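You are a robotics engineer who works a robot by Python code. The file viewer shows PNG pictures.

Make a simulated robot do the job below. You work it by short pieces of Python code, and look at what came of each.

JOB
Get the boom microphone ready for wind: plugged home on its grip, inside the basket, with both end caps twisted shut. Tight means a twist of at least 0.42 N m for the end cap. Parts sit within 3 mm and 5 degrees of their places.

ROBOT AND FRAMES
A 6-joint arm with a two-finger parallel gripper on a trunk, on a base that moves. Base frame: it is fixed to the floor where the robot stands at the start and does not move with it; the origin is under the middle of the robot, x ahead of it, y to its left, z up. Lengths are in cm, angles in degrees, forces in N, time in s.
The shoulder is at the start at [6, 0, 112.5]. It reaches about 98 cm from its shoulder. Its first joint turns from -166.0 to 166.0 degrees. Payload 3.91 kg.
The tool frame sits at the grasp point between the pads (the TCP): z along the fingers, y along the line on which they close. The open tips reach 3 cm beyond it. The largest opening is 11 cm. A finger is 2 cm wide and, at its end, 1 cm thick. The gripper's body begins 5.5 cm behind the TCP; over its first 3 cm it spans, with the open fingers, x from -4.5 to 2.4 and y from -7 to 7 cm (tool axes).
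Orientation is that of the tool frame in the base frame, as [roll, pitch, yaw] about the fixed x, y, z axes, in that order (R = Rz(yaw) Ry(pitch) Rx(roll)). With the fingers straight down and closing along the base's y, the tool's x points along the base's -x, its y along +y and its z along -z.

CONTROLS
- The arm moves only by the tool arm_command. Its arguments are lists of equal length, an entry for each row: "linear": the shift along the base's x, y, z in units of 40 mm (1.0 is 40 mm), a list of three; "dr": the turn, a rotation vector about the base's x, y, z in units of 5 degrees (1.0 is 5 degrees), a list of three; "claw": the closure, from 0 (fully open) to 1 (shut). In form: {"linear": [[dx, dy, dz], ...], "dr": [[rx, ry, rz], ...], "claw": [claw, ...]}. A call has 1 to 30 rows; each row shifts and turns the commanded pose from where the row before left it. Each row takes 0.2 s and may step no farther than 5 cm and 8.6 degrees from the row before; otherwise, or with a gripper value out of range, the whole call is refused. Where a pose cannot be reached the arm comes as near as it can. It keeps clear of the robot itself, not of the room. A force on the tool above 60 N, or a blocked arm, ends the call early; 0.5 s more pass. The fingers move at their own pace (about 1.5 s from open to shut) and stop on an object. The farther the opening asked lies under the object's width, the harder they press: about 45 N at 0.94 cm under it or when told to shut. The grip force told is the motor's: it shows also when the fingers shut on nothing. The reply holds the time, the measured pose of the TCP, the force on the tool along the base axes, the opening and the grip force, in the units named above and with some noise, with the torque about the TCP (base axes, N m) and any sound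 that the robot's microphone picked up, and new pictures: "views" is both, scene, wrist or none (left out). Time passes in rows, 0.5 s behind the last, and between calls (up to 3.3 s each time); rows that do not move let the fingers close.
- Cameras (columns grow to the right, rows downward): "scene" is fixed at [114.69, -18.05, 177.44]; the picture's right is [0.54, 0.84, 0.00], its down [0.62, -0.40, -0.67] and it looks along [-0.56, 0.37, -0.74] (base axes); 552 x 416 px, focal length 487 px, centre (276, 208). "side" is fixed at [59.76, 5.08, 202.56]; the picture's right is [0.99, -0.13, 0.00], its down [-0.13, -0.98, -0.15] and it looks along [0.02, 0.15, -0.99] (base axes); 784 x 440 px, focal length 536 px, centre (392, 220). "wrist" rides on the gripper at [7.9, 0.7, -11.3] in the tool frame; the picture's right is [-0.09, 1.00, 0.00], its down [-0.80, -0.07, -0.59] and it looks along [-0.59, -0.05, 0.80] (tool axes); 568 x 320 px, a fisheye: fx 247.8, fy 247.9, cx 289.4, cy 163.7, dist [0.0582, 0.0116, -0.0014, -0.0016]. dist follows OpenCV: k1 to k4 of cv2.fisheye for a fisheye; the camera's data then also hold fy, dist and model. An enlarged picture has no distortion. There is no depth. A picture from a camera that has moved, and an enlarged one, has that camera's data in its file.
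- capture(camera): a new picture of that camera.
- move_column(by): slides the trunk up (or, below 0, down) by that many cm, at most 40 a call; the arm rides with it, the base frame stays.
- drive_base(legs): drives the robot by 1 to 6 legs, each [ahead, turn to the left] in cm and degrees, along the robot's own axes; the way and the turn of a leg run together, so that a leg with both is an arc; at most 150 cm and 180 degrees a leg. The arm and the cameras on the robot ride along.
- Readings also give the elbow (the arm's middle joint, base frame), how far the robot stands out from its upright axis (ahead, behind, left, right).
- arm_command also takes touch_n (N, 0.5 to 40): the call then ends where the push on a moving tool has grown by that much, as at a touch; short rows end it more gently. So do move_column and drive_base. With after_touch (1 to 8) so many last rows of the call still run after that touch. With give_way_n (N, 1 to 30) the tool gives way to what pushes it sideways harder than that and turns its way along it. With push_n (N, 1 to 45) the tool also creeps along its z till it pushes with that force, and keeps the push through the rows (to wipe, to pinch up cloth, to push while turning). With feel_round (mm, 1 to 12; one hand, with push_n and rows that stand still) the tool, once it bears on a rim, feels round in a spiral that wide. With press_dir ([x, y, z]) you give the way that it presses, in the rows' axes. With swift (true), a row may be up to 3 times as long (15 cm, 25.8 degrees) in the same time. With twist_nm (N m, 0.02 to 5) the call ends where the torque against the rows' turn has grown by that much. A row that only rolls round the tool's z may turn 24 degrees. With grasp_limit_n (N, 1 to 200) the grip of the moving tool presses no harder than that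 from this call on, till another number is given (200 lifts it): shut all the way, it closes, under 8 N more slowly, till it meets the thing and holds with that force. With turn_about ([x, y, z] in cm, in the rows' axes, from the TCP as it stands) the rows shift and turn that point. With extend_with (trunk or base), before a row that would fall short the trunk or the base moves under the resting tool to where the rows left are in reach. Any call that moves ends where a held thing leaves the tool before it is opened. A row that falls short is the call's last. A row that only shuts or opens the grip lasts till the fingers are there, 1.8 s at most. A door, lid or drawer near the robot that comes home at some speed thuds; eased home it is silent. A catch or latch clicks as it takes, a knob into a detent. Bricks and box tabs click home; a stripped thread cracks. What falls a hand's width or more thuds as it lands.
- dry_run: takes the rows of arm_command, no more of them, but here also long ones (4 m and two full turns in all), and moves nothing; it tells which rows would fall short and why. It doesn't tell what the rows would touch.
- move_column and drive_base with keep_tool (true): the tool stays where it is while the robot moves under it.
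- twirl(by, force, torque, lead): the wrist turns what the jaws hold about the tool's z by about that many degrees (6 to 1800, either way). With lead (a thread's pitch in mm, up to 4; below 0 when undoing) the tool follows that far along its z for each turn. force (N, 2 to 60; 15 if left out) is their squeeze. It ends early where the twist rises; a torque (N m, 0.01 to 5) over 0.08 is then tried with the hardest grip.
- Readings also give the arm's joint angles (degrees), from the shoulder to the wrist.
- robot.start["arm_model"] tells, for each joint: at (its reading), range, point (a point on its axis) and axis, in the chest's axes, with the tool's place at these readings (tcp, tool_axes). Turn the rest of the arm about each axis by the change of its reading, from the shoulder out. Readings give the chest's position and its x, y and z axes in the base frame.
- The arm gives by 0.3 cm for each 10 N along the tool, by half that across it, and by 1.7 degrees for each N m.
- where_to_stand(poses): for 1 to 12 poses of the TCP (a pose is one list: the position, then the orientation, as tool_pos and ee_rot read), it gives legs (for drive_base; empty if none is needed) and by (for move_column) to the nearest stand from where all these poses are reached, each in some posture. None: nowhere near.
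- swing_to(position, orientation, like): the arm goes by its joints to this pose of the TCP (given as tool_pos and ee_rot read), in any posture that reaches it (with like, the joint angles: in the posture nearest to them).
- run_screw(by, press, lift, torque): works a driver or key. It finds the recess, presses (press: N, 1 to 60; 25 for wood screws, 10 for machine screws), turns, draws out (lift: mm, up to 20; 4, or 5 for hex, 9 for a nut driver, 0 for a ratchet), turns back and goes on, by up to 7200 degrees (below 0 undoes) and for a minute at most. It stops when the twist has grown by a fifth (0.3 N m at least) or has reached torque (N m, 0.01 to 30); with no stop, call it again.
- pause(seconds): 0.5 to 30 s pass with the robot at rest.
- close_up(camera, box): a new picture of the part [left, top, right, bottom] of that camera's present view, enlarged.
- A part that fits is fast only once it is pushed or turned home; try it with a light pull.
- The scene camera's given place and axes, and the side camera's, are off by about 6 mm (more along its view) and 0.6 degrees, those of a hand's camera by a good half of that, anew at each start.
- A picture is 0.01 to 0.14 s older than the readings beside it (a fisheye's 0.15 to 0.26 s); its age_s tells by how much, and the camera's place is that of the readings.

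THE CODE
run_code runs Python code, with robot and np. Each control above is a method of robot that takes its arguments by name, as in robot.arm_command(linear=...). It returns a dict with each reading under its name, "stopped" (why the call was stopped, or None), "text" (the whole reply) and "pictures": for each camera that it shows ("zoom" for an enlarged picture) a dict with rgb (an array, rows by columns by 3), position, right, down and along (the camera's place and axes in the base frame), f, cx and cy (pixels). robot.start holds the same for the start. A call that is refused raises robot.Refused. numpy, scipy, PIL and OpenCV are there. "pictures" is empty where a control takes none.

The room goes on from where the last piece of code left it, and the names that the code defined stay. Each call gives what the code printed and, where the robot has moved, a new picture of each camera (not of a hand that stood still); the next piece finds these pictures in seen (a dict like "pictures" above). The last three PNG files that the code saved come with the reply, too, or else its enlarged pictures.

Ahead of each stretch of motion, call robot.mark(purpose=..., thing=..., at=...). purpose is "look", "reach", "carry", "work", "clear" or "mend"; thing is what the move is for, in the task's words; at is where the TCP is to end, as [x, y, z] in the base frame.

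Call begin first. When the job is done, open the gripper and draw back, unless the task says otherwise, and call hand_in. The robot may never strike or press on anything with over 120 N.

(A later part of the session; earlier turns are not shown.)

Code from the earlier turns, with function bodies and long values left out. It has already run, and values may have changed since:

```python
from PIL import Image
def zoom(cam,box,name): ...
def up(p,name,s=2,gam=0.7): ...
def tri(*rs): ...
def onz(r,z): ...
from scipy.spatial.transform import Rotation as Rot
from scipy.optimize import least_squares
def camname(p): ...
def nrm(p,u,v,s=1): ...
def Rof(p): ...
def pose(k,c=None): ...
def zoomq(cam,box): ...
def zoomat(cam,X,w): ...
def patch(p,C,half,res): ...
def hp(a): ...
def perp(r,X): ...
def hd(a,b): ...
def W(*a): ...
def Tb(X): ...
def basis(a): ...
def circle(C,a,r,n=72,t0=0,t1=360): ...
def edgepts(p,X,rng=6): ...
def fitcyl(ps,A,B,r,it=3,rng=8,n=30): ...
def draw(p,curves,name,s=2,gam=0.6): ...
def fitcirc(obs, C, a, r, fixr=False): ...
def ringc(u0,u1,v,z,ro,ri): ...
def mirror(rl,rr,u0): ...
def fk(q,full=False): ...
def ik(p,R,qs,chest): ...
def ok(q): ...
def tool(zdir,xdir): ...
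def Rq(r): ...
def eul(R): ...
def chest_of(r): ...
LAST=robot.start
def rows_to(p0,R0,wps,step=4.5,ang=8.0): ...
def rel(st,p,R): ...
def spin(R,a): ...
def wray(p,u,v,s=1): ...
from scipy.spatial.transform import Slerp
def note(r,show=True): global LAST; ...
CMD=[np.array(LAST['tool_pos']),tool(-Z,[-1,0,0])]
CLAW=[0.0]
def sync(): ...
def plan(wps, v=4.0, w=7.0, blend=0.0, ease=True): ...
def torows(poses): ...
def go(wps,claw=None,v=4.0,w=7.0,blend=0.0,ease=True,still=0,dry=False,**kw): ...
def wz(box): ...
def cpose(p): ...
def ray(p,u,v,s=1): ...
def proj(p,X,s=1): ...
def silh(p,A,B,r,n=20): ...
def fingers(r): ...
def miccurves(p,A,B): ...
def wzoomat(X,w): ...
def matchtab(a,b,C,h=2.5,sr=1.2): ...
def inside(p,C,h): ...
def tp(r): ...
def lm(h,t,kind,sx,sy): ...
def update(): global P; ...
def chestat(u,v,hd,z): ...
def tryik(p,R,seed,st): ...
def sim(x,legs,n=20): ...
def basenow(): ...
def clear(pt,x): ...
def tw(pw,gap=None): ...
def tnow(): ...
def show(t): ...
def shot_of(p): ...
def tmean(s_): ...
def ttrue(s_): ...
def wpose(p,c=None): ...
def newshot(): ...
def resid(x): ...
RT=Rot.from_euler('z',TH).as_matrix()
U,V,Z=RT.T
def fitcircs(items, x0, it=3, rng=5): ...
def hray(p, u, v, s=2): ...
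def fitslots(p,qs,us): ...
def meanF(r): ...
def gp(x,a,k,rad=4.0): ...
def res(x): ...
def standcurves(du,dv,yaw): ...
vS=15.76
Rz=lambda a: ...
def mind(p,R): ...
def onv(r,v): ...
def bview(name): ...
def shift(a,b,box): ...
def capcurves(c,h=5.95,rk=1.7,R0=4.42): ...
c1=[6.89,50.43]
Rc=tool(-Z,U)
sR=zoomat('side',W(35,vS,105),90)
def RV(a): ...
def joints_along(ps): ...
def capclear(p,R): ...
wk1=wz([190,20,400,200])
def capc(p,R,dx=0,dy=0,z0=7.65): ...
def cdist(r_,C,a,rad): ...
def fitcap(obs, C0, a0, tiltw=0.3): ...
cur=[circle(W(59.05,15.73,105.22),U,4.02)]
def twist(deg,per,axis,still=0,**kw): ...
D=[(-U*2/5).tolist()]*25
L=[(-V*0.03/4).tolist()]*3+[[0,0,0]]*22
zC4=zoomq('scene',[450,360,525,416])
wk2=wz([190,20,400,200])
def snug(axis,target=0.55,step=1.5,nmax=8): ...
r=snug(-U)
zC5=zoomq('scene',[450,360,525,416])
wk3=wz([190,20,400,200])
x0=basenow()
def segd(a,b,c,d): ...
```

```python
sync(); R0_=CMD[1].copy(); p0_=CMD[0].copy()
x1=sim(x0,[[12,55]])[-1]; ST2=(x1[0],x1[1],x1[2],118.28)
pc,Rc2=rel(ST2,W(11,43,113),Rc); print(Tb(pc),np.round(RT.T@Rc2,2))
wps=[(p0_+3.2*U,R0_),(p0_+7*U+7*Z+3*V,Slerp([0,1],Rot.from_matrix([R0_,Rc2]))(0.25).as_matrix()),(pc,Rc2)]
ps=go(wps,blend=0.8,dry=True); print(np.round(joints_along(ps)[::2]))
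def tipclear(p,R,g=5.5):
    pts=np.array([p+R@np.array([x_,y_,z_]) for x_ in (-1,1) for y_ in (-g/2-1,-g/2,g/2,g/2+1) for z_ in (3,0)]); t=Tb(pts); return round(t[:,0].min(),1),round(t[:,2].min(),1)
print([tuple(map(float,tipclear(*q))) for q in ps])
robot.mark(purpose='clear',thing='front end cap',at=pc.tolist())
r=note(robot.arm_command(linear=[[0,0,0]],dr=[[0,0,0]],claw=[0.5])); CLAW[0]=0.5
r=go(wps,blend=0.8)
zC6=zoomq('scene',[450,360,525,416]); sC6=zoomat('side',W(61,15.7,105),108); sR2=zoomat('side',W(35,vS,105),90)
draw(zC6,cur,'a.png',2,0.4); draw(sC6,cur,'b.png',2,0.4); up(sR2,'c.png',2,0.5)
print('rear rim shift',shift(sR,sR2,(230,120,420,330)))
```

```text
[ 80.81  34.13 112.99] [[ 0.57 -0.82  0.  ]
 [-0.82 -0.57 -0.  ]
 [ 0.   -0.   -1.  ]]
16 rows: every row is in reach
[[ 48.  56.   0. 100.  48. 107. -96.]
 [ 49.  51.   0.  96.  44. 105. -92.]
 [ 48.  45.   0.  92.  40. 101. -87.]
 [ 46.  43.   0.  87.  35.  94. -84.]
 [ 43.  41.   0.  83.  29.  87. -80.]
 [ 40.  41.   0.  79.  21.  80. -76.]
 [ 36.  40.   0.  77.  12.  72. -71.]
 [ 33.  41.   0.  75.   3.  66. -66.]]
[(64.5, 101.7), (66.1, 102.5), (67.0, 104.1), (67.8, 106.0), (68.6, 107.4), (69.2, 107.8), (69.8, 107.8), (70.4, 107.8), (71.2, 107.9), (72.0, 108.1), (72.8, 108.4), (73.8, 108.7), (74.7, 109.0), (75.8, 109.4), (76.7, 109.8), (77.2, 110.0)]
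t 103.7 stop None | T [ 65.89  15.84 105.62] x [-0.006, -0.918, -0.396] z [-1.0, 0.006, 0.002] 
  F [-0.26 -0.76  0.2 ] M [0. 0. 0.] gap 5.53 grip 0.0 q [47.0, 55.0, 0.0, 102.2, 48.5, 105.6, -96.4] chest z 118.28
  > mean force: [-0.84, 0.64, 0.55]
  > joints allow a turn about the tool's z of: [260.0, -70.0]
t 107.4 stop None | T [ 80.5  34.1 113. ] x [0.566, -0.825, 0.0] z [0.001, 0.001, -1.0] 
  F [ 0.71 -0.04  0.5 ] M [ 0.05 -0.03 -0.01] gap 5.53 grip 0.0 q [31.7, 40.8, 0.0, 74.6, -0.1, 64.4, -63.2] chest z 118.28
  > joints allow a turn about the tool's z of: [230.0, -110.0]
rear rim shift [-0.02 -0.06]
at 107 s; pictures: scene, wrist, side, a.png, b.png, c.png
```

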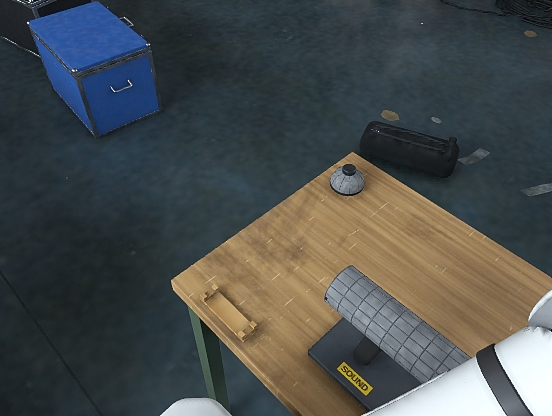

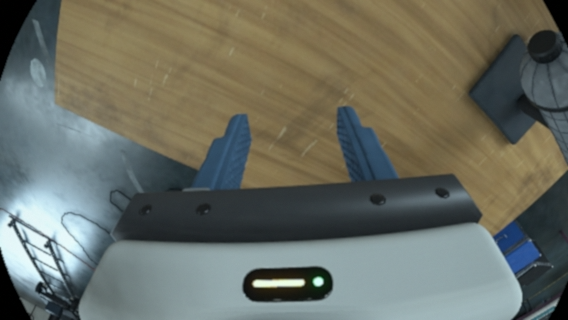

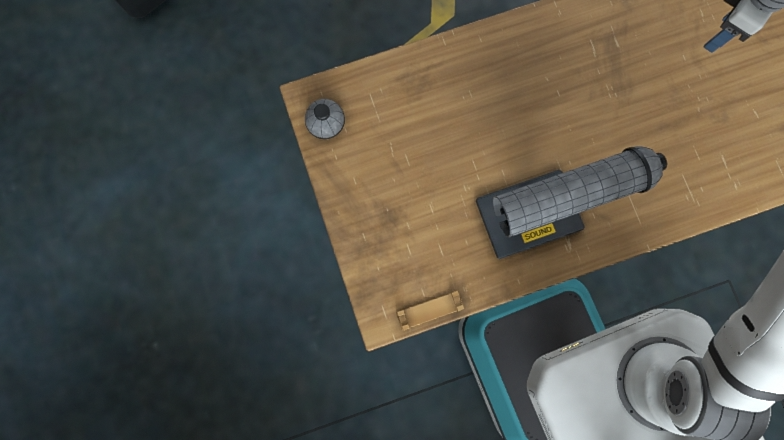

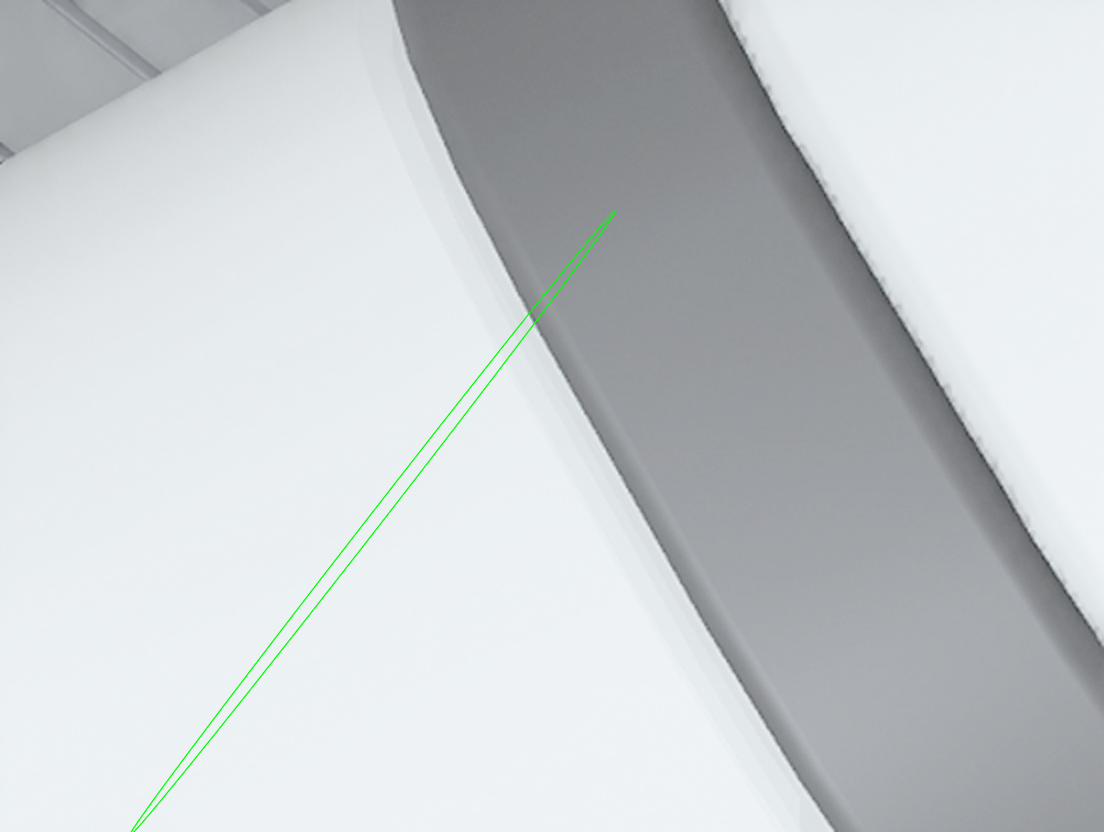

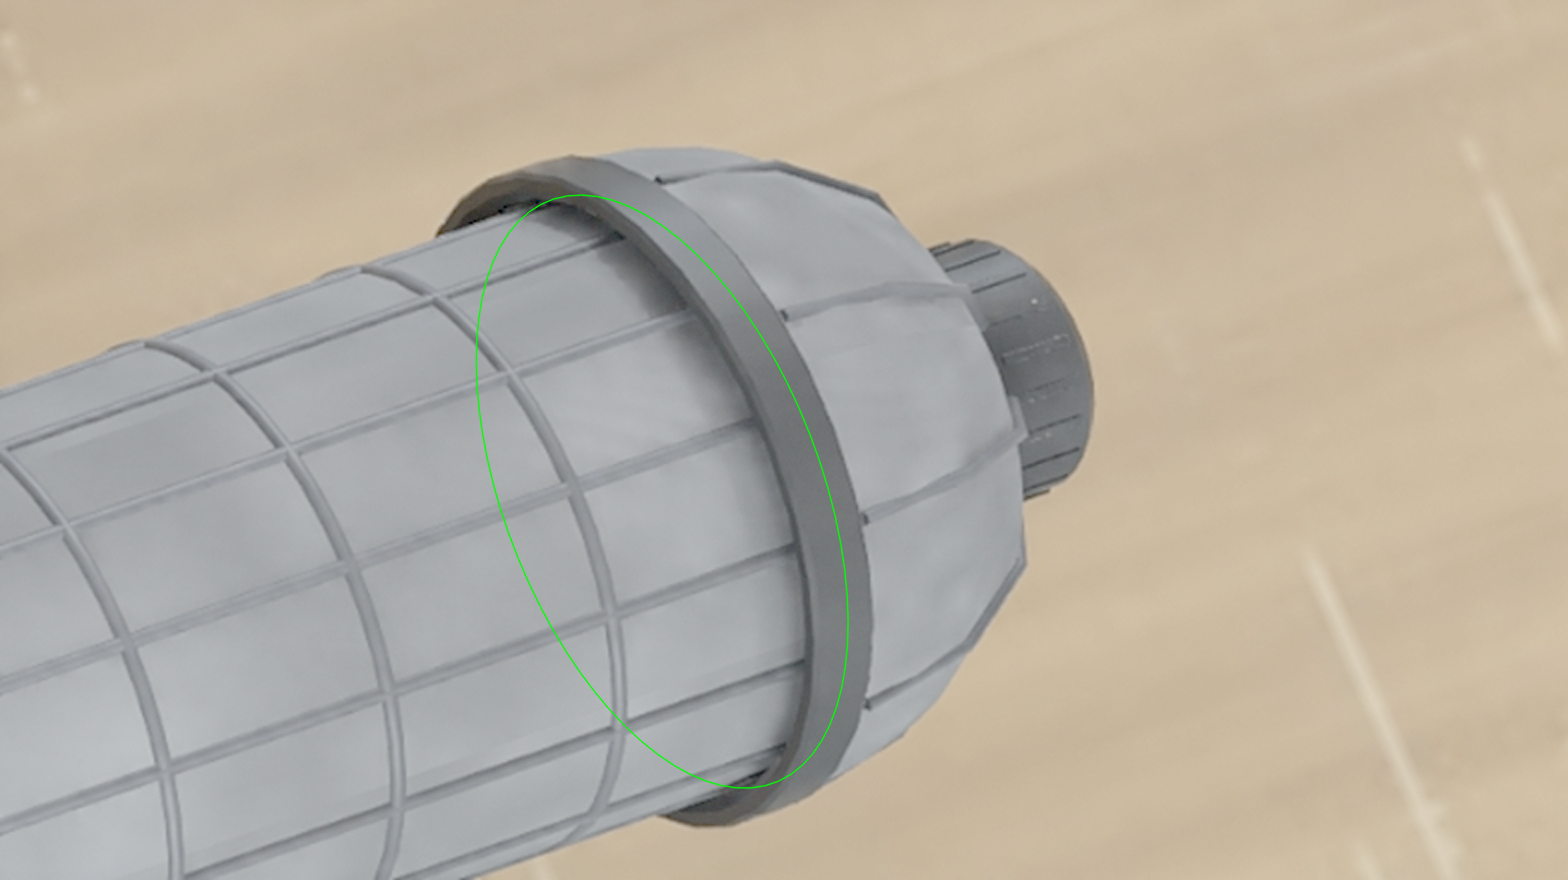

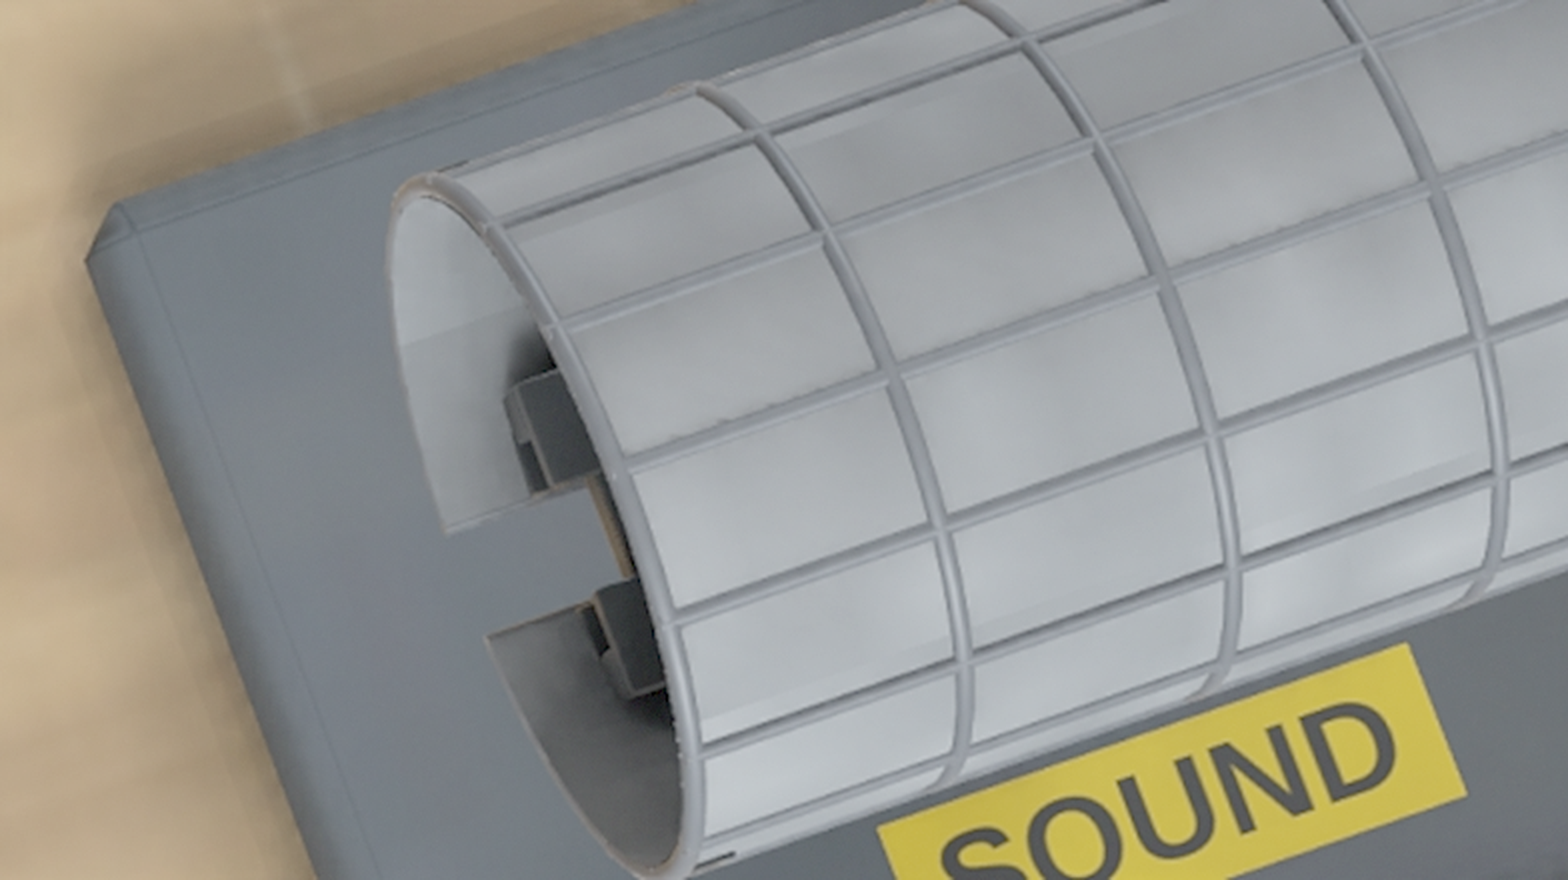

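```python
zR2=zoomat('scene',W(33.5,vS,105),92)
robot.mark(purpose='reach',thing='rear end cap',at=W(*c1,95.5).tolist())
r=note(robot.drive_base(legs=[[12,55]])); print(basenow())
a=tp(LAST); b=tnow(); CMD[0]=(a[0]+b[0])/2; CMD[1]=Rot.from_matrix([a[1],b[1]]).mean().as_matrix()
wps=[(W(c1[0],c1[1],104),Rc),(W(c1[0],c1[1],99.0),Rc)]
ps=go(wps,v=3,blend=0.9,dry=True); Q=joints_along(ps); print(np.round(Q[[0,-1]]))
if not r['stopped'] and Q[:,3].min()>20:
    r=go(wps,v=3,blend=0.9,still=1); show(tnow()); S8=newshot()
    wk=wz([190,20,400,200]); draw(wk,capcurves(c1,5.85)+fingers(LAST),'a.png')
cur=[circle(W(32.08,15.79,105.22),U,4.02),np.array([W(32.1,15.79,109.22),W(59,15.79,109.22)])]
draw(zR2,cur,'b.png',2,0.5);draw(sR2,cur,'c.png',2,0.5)
```

```text
t 110.8 stop None | T [ 13.06  46.33 113.11] x [1.0, -0.017, 0.0] z [0.0, 0.003, -1.0] 
  F [-0.14 -0.18 -0.1 ] M [0.03 0.04 0.04] gap 5.53 grip 0.2 q [31.7, 40.8, 0.0, 74.7, -0.1, 64.3, -63.2] chest z 118.24
[ 46.08 -14.42 147.57]
8 rows: every row is in reach
[[ 31.  42.   0.  74.  -0.  64. -63.]
 [ 29.  60.   0.  60.  -0.  60. -61.]]
t 112.9 stop None | T [ 7.06 50.71 99.02] x [1.0, -0.001, 0.002] z [0.002, -0.002, -1.0] 
  F [0.49 0.41 0.1 ] M [-0.03 -0.01  0.  ] gap 5.53 grip 0.0 q [28.6, 60.3, 0.0, 59.5, -0.1, 60.2, -61.1] chest z 118.24
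  > joints allow a turn about the tool's z of: [230.0, -110.0]
  cam-derived T [ 6.81 50.64 99.07] x [1.0, -0.0015, 0.0022] z [0.0022, -0.0009, -1.0]
at 113 s; pictures: scene, wrist, side, a.png, b.png, c.png
```

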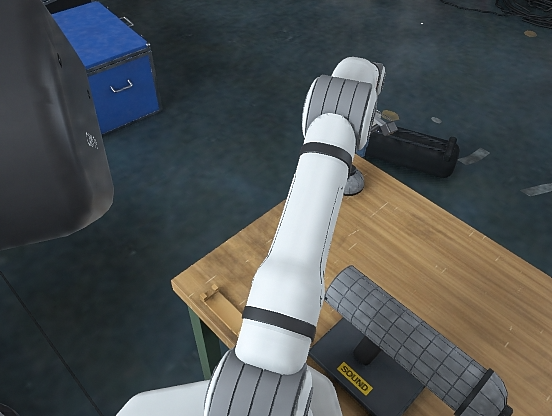

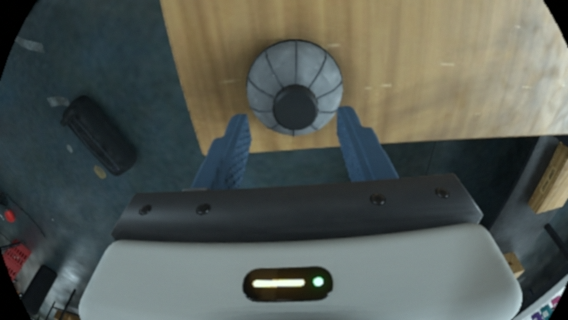

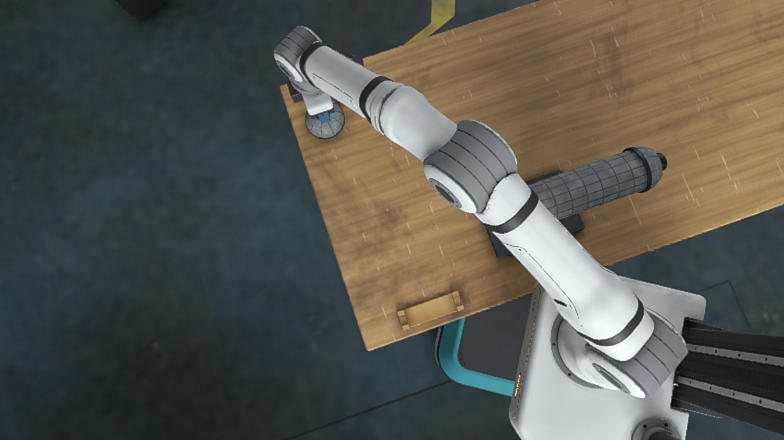

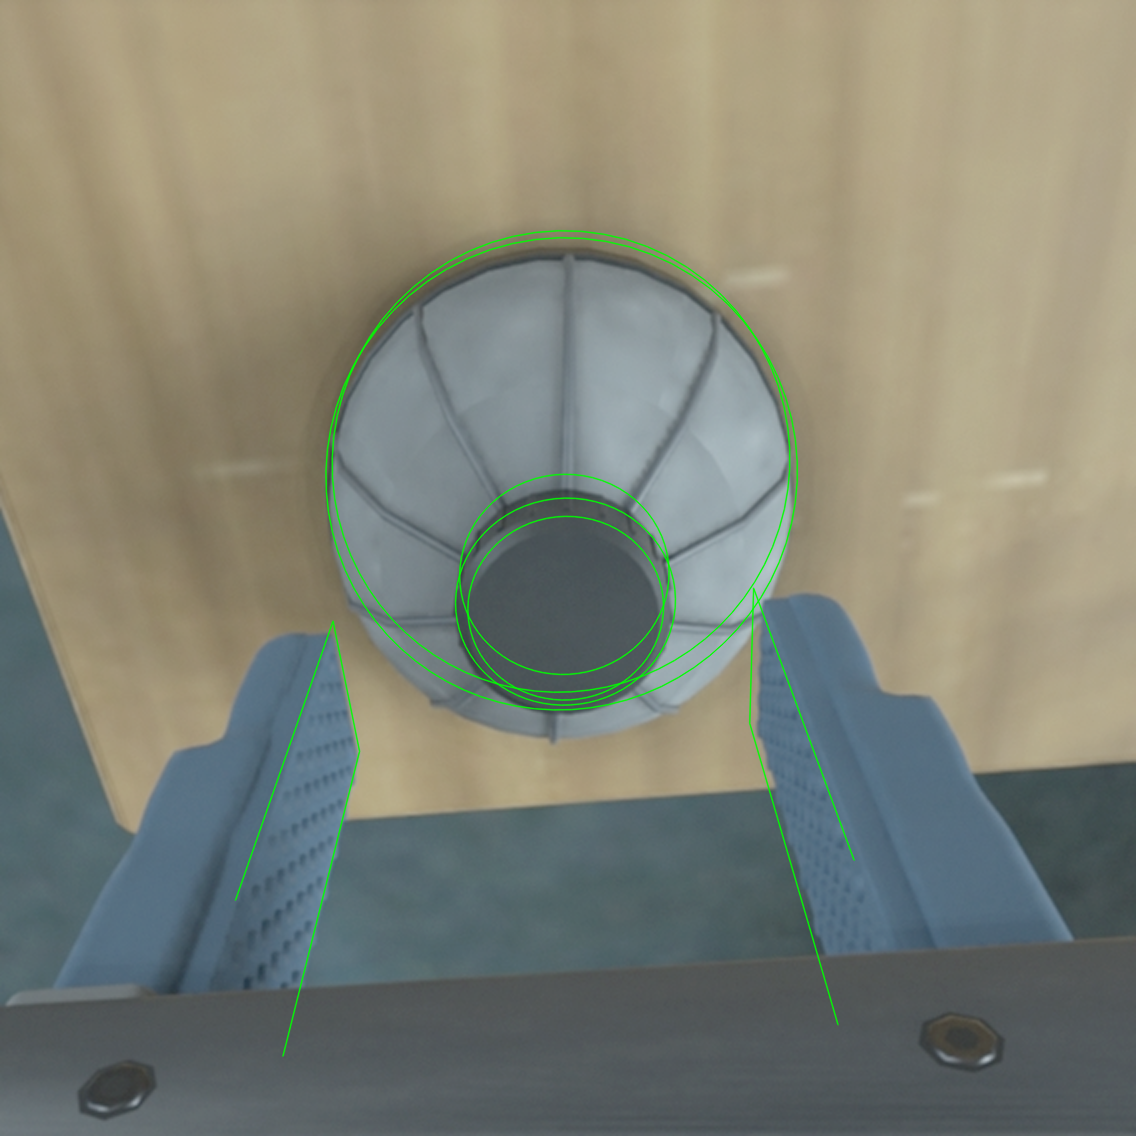

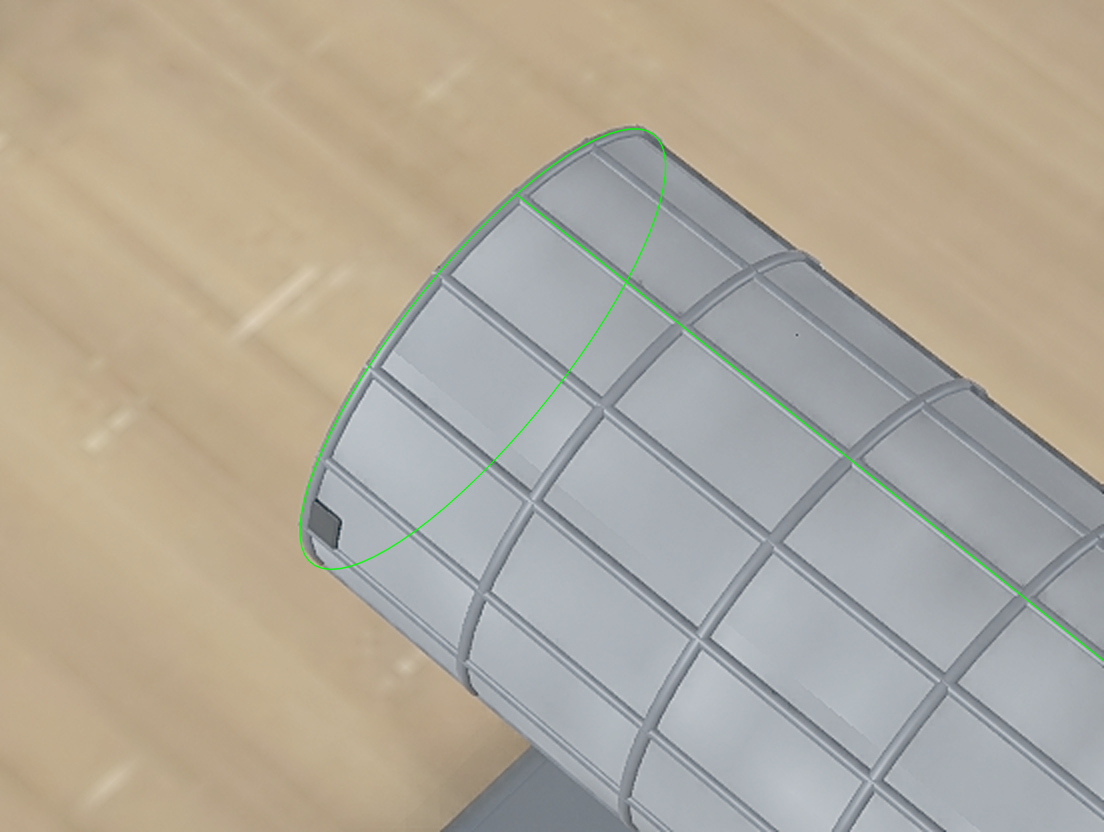

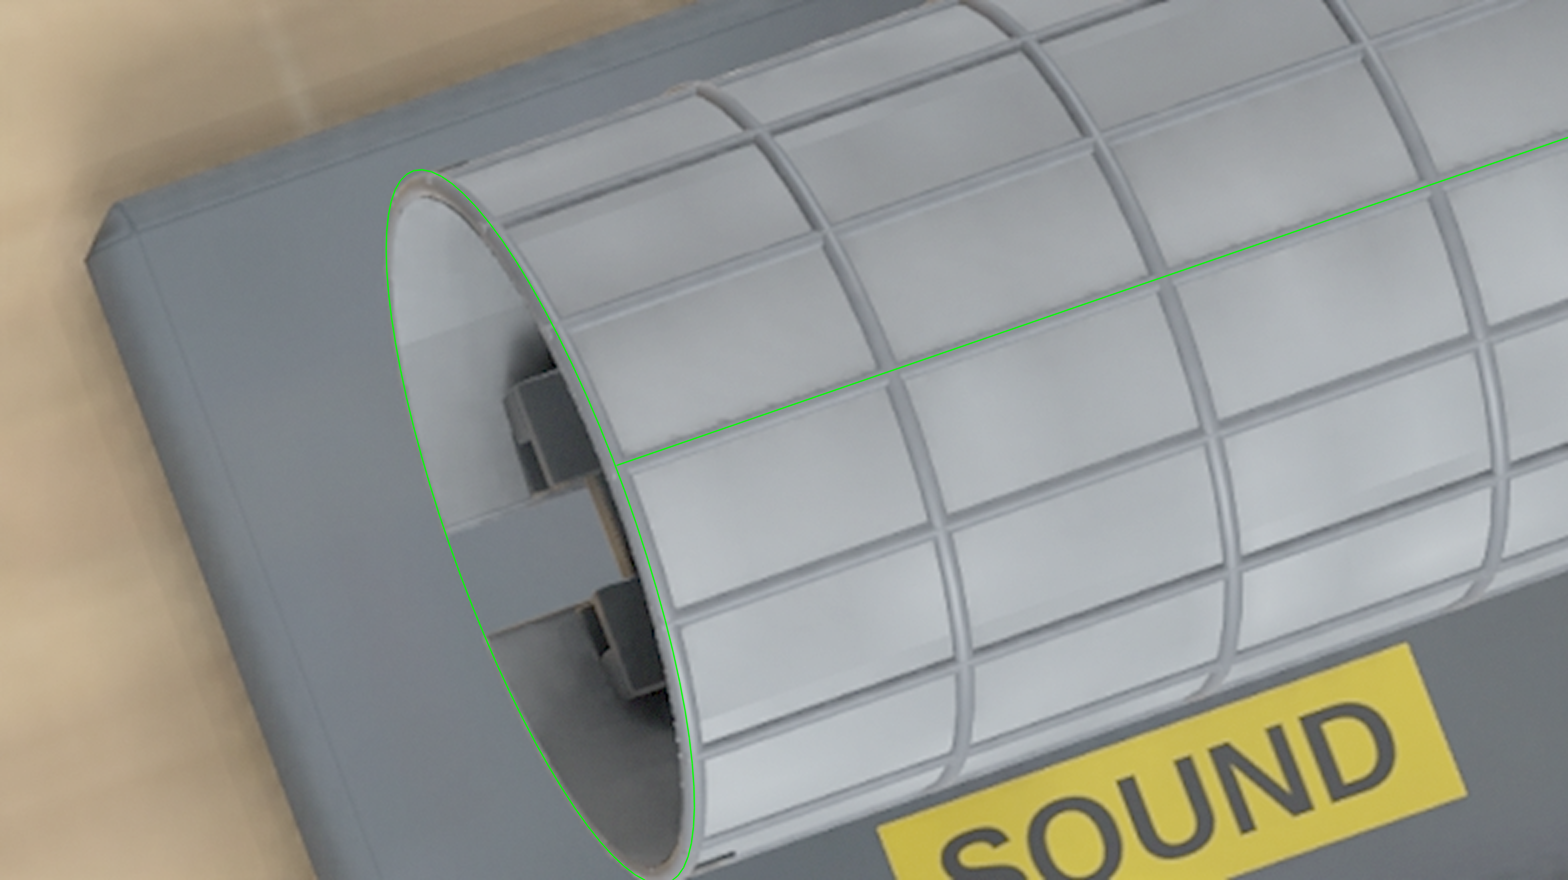

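```python
r=go([(W(c1[0]-0.27,c1[1]-0.2,97.5),Rc),(W(c1[0]-0.27,c1[1]-0.2,95.53),Rc)],v=1.2,claw=0.6)
r=note(robot.arm_command(linear=[[0,0,0]]*2,dr=[[0,0,0]]*2,claw=[1,1])); CLAW[0]=1
show(tnow()); S9=newshot(); wk4=wz([190,20,400,200])
p,R,_=ttrue(S9); draw(wk4,capc(p,R,z0=7.6),'a.png')
Rr_=tool(U,Z)
wps=[(W(6.8,50,100),Rc),(W(12,36,106),RV(-45)@Rc),(W(19,19.5,105.5),Rr_),(W(20.5,15.77,105.35),Rr_),(W(22.9,15.77,105.35),Rr_)]
ps=go(wps,v=3.3,w=6,blend=1.0,dry=True); Q=joints_along(ps); print(np.round(Q[::2]))
print(np.round([capclear(*q) for q in ps],1).T)
ch=chest_of(LAST); print('wrist in chest frame',np.round([ch[1].T@(p_-20.5*R_[:,2]-ch[0]) for p_,R_ in ps[-3:]],1),'tcp',ch[1].T@(ps[-1][0]-ch[0]))
```

```text
t 114.3 stop None | T [ 6.84 50.33 95.65] x [1.0, -0.001, 0.002] z [0.002, -0.002, -1.0] 
  F [ 0.61 -1.04  0.1 ] M [0.03 0.   0.  ] gap 4.46 grip 0.1 q [28.2, 63.0, 0.0, 60.0, -0.1, 57.1, -60.7] chest z 118.24
  > joints allow a turn about the tool's z of: [230.0, -110.0]
t 115.3 stop None | T [ 6.88 50.27 95.63] x [1.0, -0.001, 0.003] z [0.003, -0.002, -1.0] 
  F [-0.51 -0.51  0.5 ] M [-0.02 -0.04  0.  ] gap 3.23 grip 45.4 q [28.2, 62.9, 0.0, 60.2, -0.2, 56.9, -60.7] chest z 118.24
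  > mean force: [-0.02, -0.18, 0.68]
  > joints allow a turn about the tool's z of: [230.0, -110.0]
  cam-derived T [ 6.51 50.16 95.5 ] x [1.0, -0.0002, 0.0018] z [0.0018, -0.0015, -1.0]
20 rows: every row is in reach
[[ 28.  62.   0.  60.   0.  58. -61.]
 [ 27.  57.   0.  64.  -5.  62. -57.]
 [ 23.  54.   0.  69. -15.  68. -49.]
 [ 19.  52.   0.  73. -23.  75. -42.]
 [ 16.  51.   0.  77. -30.  83. -36.]
 [ 13.  50.   0.  83. -34.  90. -31.]
 [  9.  51.   0.  90. -37.  96. -25.]
 [  6.  52.   0.  96. -39. 102. -20.]
 [  3.  54.   0. 102. -38. 106. -14.]
 [  1.  52.   0. 111. -35. 104. -10.]]
[[38.  36.8 34.7 32.1 29.6 27.  24.5 22.1 19.7 17.4 14.9 12.6 10.5  8.6  7.1  6.1  5.4  4.2  2.8  1.4]
 [ 1.5  3.4  4.8  5.3  5.8  6.4  7.2  8.   8.9  9.5  9.9 10.2 10.7 11.1 11.7 12.4 12.9 13.1 13.1 13.1]]
wrist in chest frame [[ 56.4  -1.8 -12.7]
 [ 54.3  -1.2 -12.9]
 [ 53.1  -1.9 -12.9]] tcp [ 35.82 -12.93 -12.88]
at 115 s; pictures: scene, wrist, side, a.png
```

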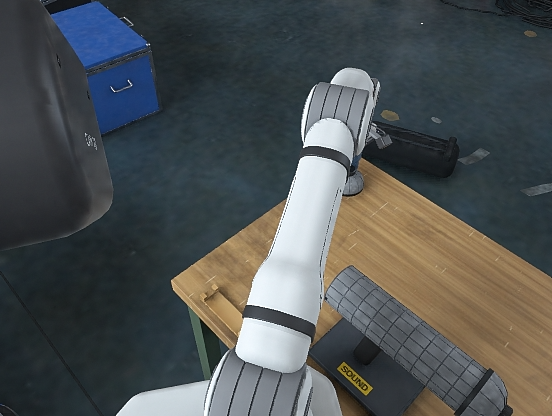

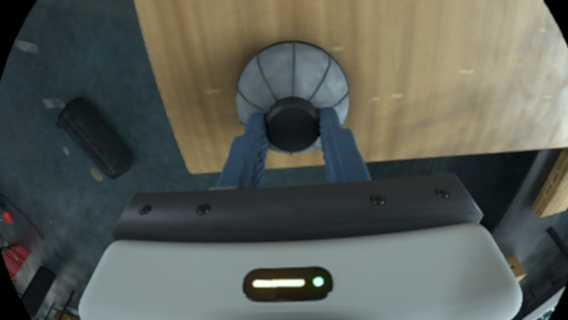

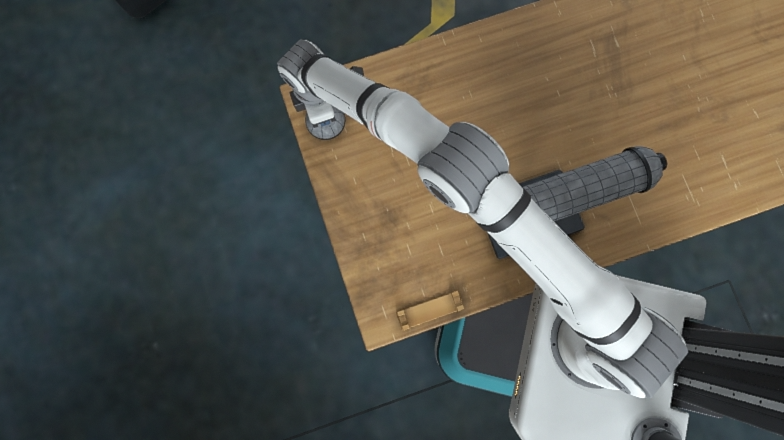

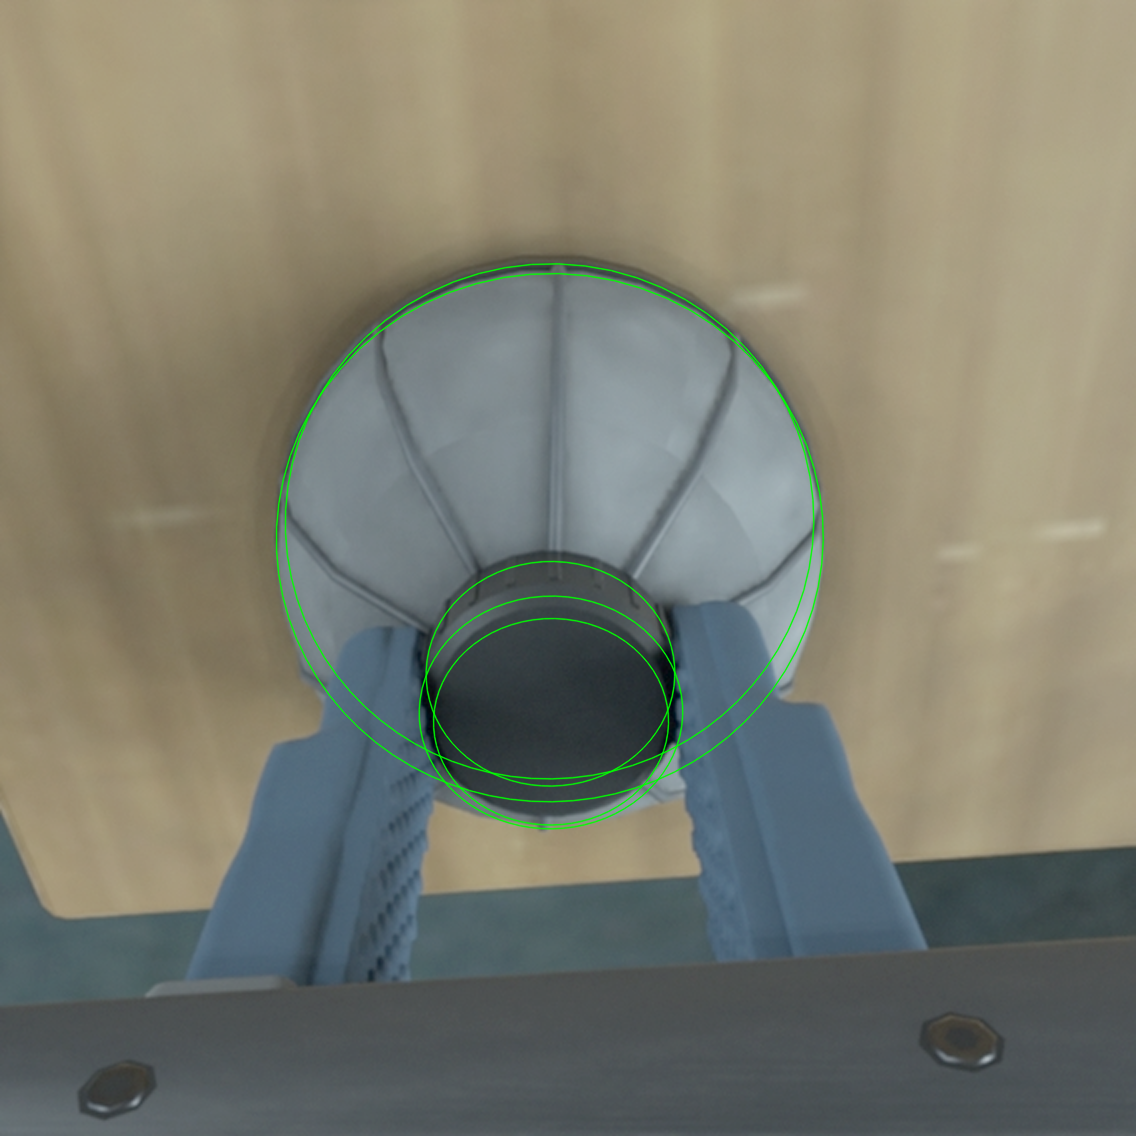

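```python
robot.mark(purpose='carry',thing='rear end cap',at=W(25,15.77,105.24).tolist())
wps[-1]=(W(22.7,15.77,105.3),Rr_)
r=go(wps,v=3.3,w=6,blend=1.0,still=2)
print(meanF(r)); show(tnow()); S10=newshot()
sD=zoomat('side',W(30.5,15.75,105),108); zD=zoomat('scene',W(30.5,15.75,105),92)
up(sD,'a.png',2,0.45); up(zD,'b.png',2,0.45)
```

```text
t 119.9 stop None | T [ 22.5   15.66 105.39] x [0.002, 0.001, 1.0] z [1.0, 0.001, -0.002] 
  F [-0.41 -0.53 -0.1 ] M [-0.    0.03  0.01] gap 3.23 grip 44.9 q [2.0, 51.8, 0.0, 112.7, -35.6, 102.5, -9.0] chest z 118.24
  > mean force: [0.73, -0.18, -0.66]
  > joints allow a turn about the tool's z of: [180.0, -160.0]
[ 0.68 -0.32 -0.66]
  cam-derived T [ 22.45  15.64 105.43] x [0.0019, 0.0007, 1.0] z [1.0, -0.0014, -0.0019]
at 120 s; pictures: scene, wrist, side, a.png, b.png
```

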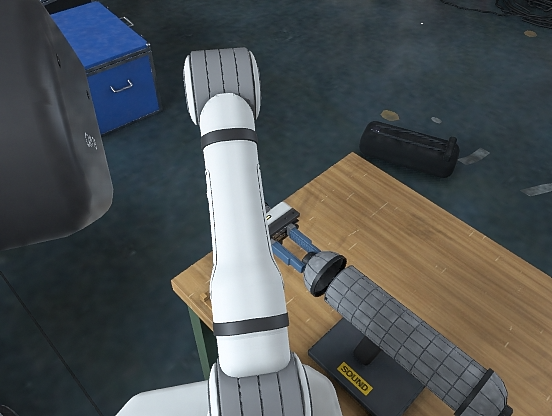

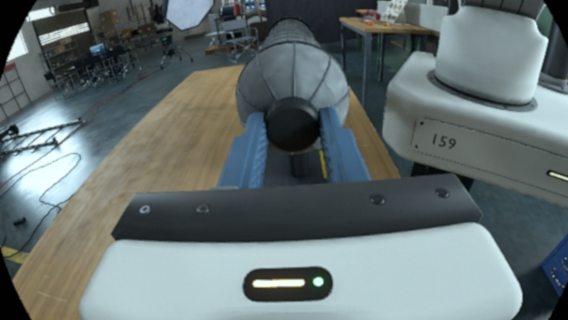

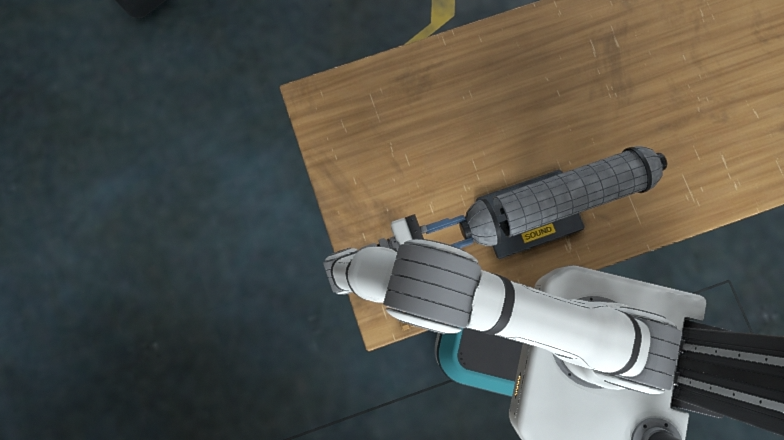

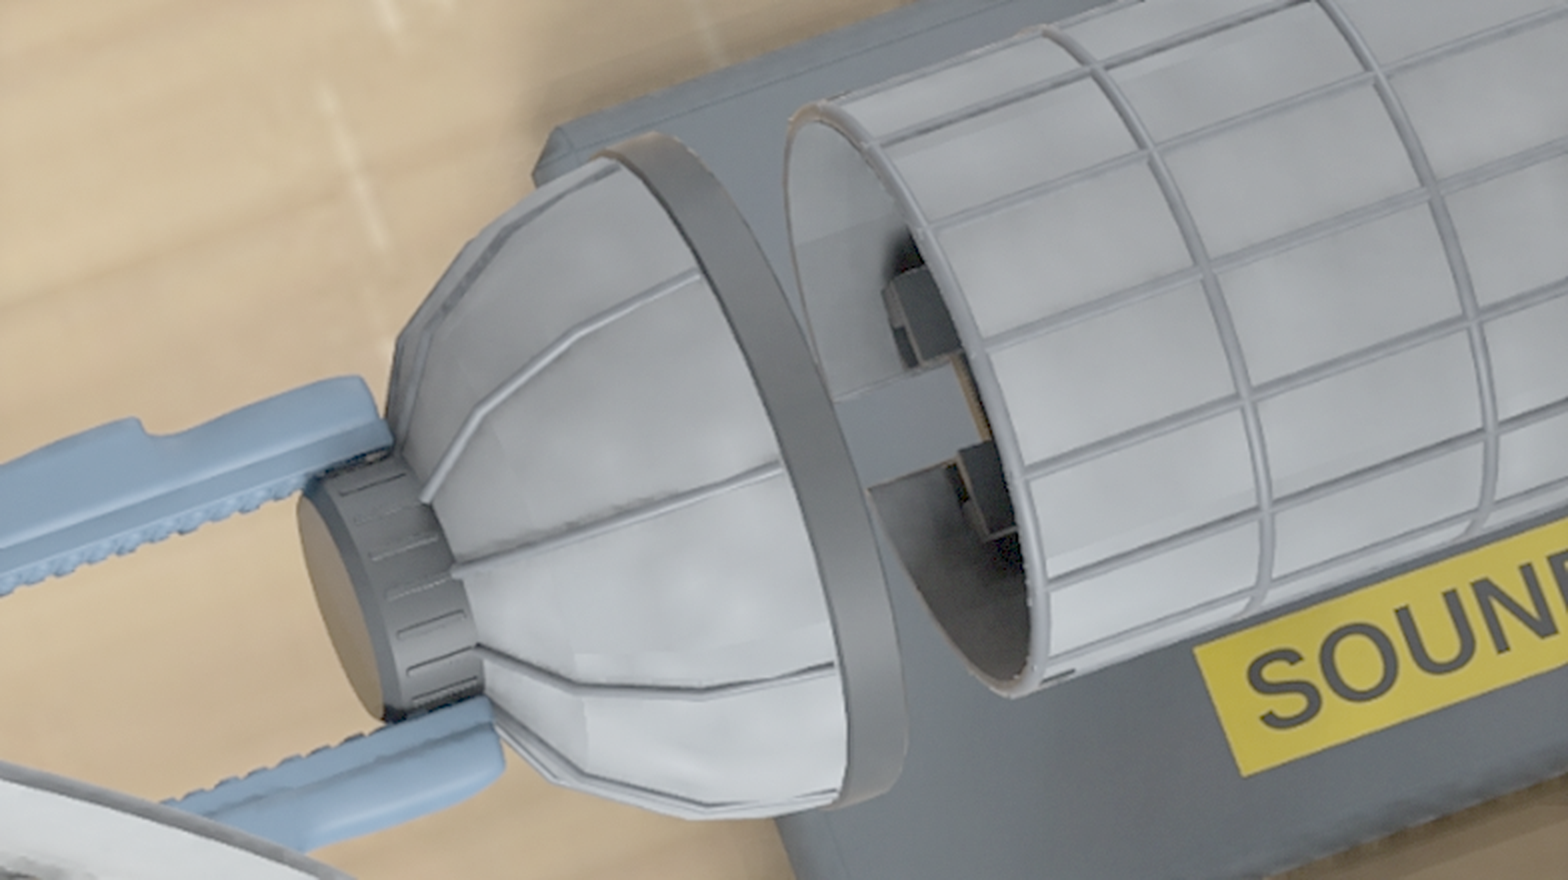

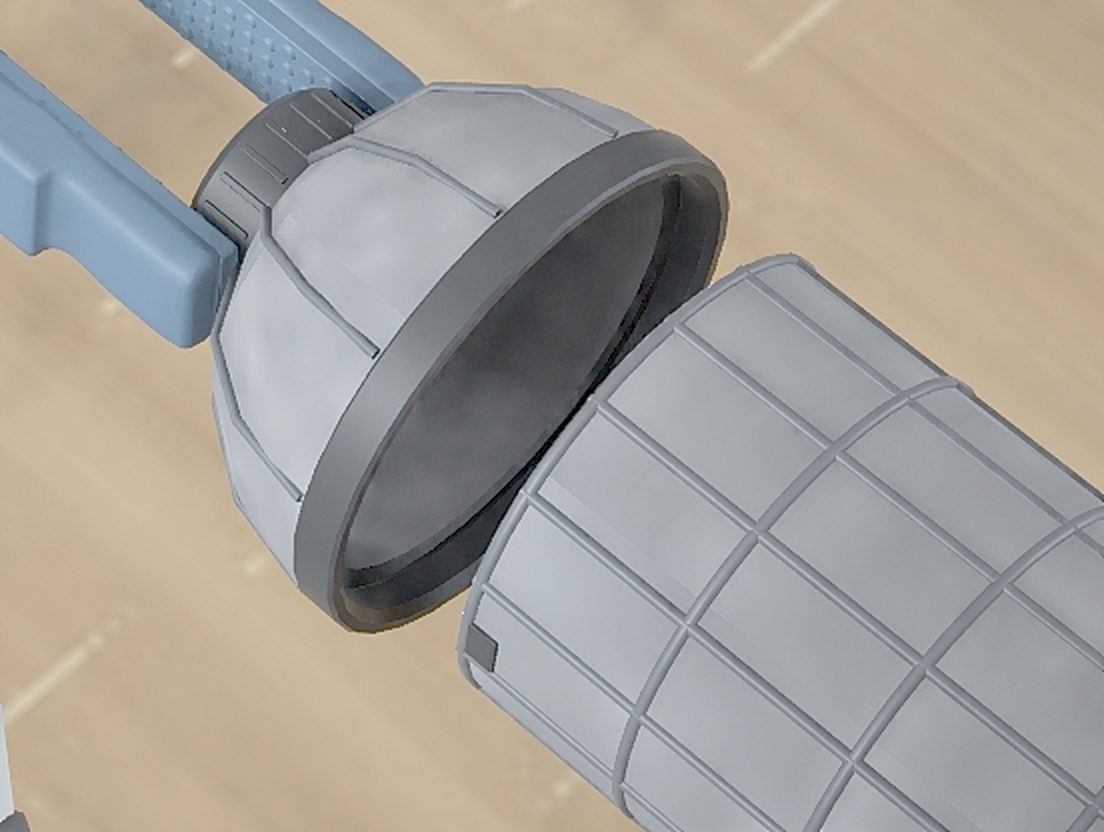

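```python
obs=[(sD,0.8,None,[(603,153),(640,172),(700,266),(783,462),(836,660),(848,750),(836,803)]),
(sD,0.07,None,[(655,132),(692,155),(760,255),(833,410),(885,580),(905,710),(897,780)]),
(zD,0.8,None,[(650,129),(580,155),(500,217),(378,358),(302,502),(295,570)]),(zD,0.07,None,[(727,200),(715,268),(460,594),(400,628),(360,633),(720,168)])]
C,a,Rr=fitcap(obs,W(30.2,15.65,105.3),U)
# basket rim: grid crossings on its second ring, seen in both views
pairs=[((1152,154),(908,391)),((1208,273),(837,454)),((1249,401),(757,534)),((1267,510),(688,624)),((1267,583),(640,718))]
X=np.array([Tb(tri(ray(sD,*a_,2),ray(zD,*b_,2))[0]) for a_,b_ in pairs]); print(X)
s=least_squares(lambda x:np.hypot(X[:,1]-x[0],X[:,2]-x[1])-4.0,[15.75,105.2]); print('ring centre',s.x,s.fun)
def resb(x): return np.array([cdist(ray(p,*q,2),W(x[:3]),U,x[3]) for p,qs in ((sD,[(822,100),(790,125),(783,200),(1015,698),(950,645),(905,565)]),(zD,[(795,254),(747,266),(675,315),(595,393),(522,485),(474,578),(458,650),(478,688)])) for q in qs])
s=least_squares(resb,[32.08,15.76,105.22,4.03]); print('rim',s.x,np.abs(s.fun).max()); rim=s.x
cur=[circle(C-0.07*a,a,Rr),circle(C-0.8*a,a,Rr),circle(W(rim[:3]),U,rim[3])]
draw(sD,cur,'a.png',2,0.45);draw(zD,cur,'b.png',2,0.45)
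```

```text
centre [ 30.12  15.64 105.24] axis [1.0, -0.0011, 0.004] R 4.41 res 0.017 0.058
[[ 35.08  17.38 109.06]
 [ 35.14  15.74 109.23]
 [ 35.12  14.1  108.91]
 [ 35.1   12.82 107.98]
 [ 35.17  12.01 106.48]]
ring centre [ 15.84 105.31] [ 0.06 -0.08  0.    0.03  0.  ]
rim [ 32.07  15.76 105.33   4.02] 0.04685738842987751
at 120 s; pictures: a.png, b.png
```

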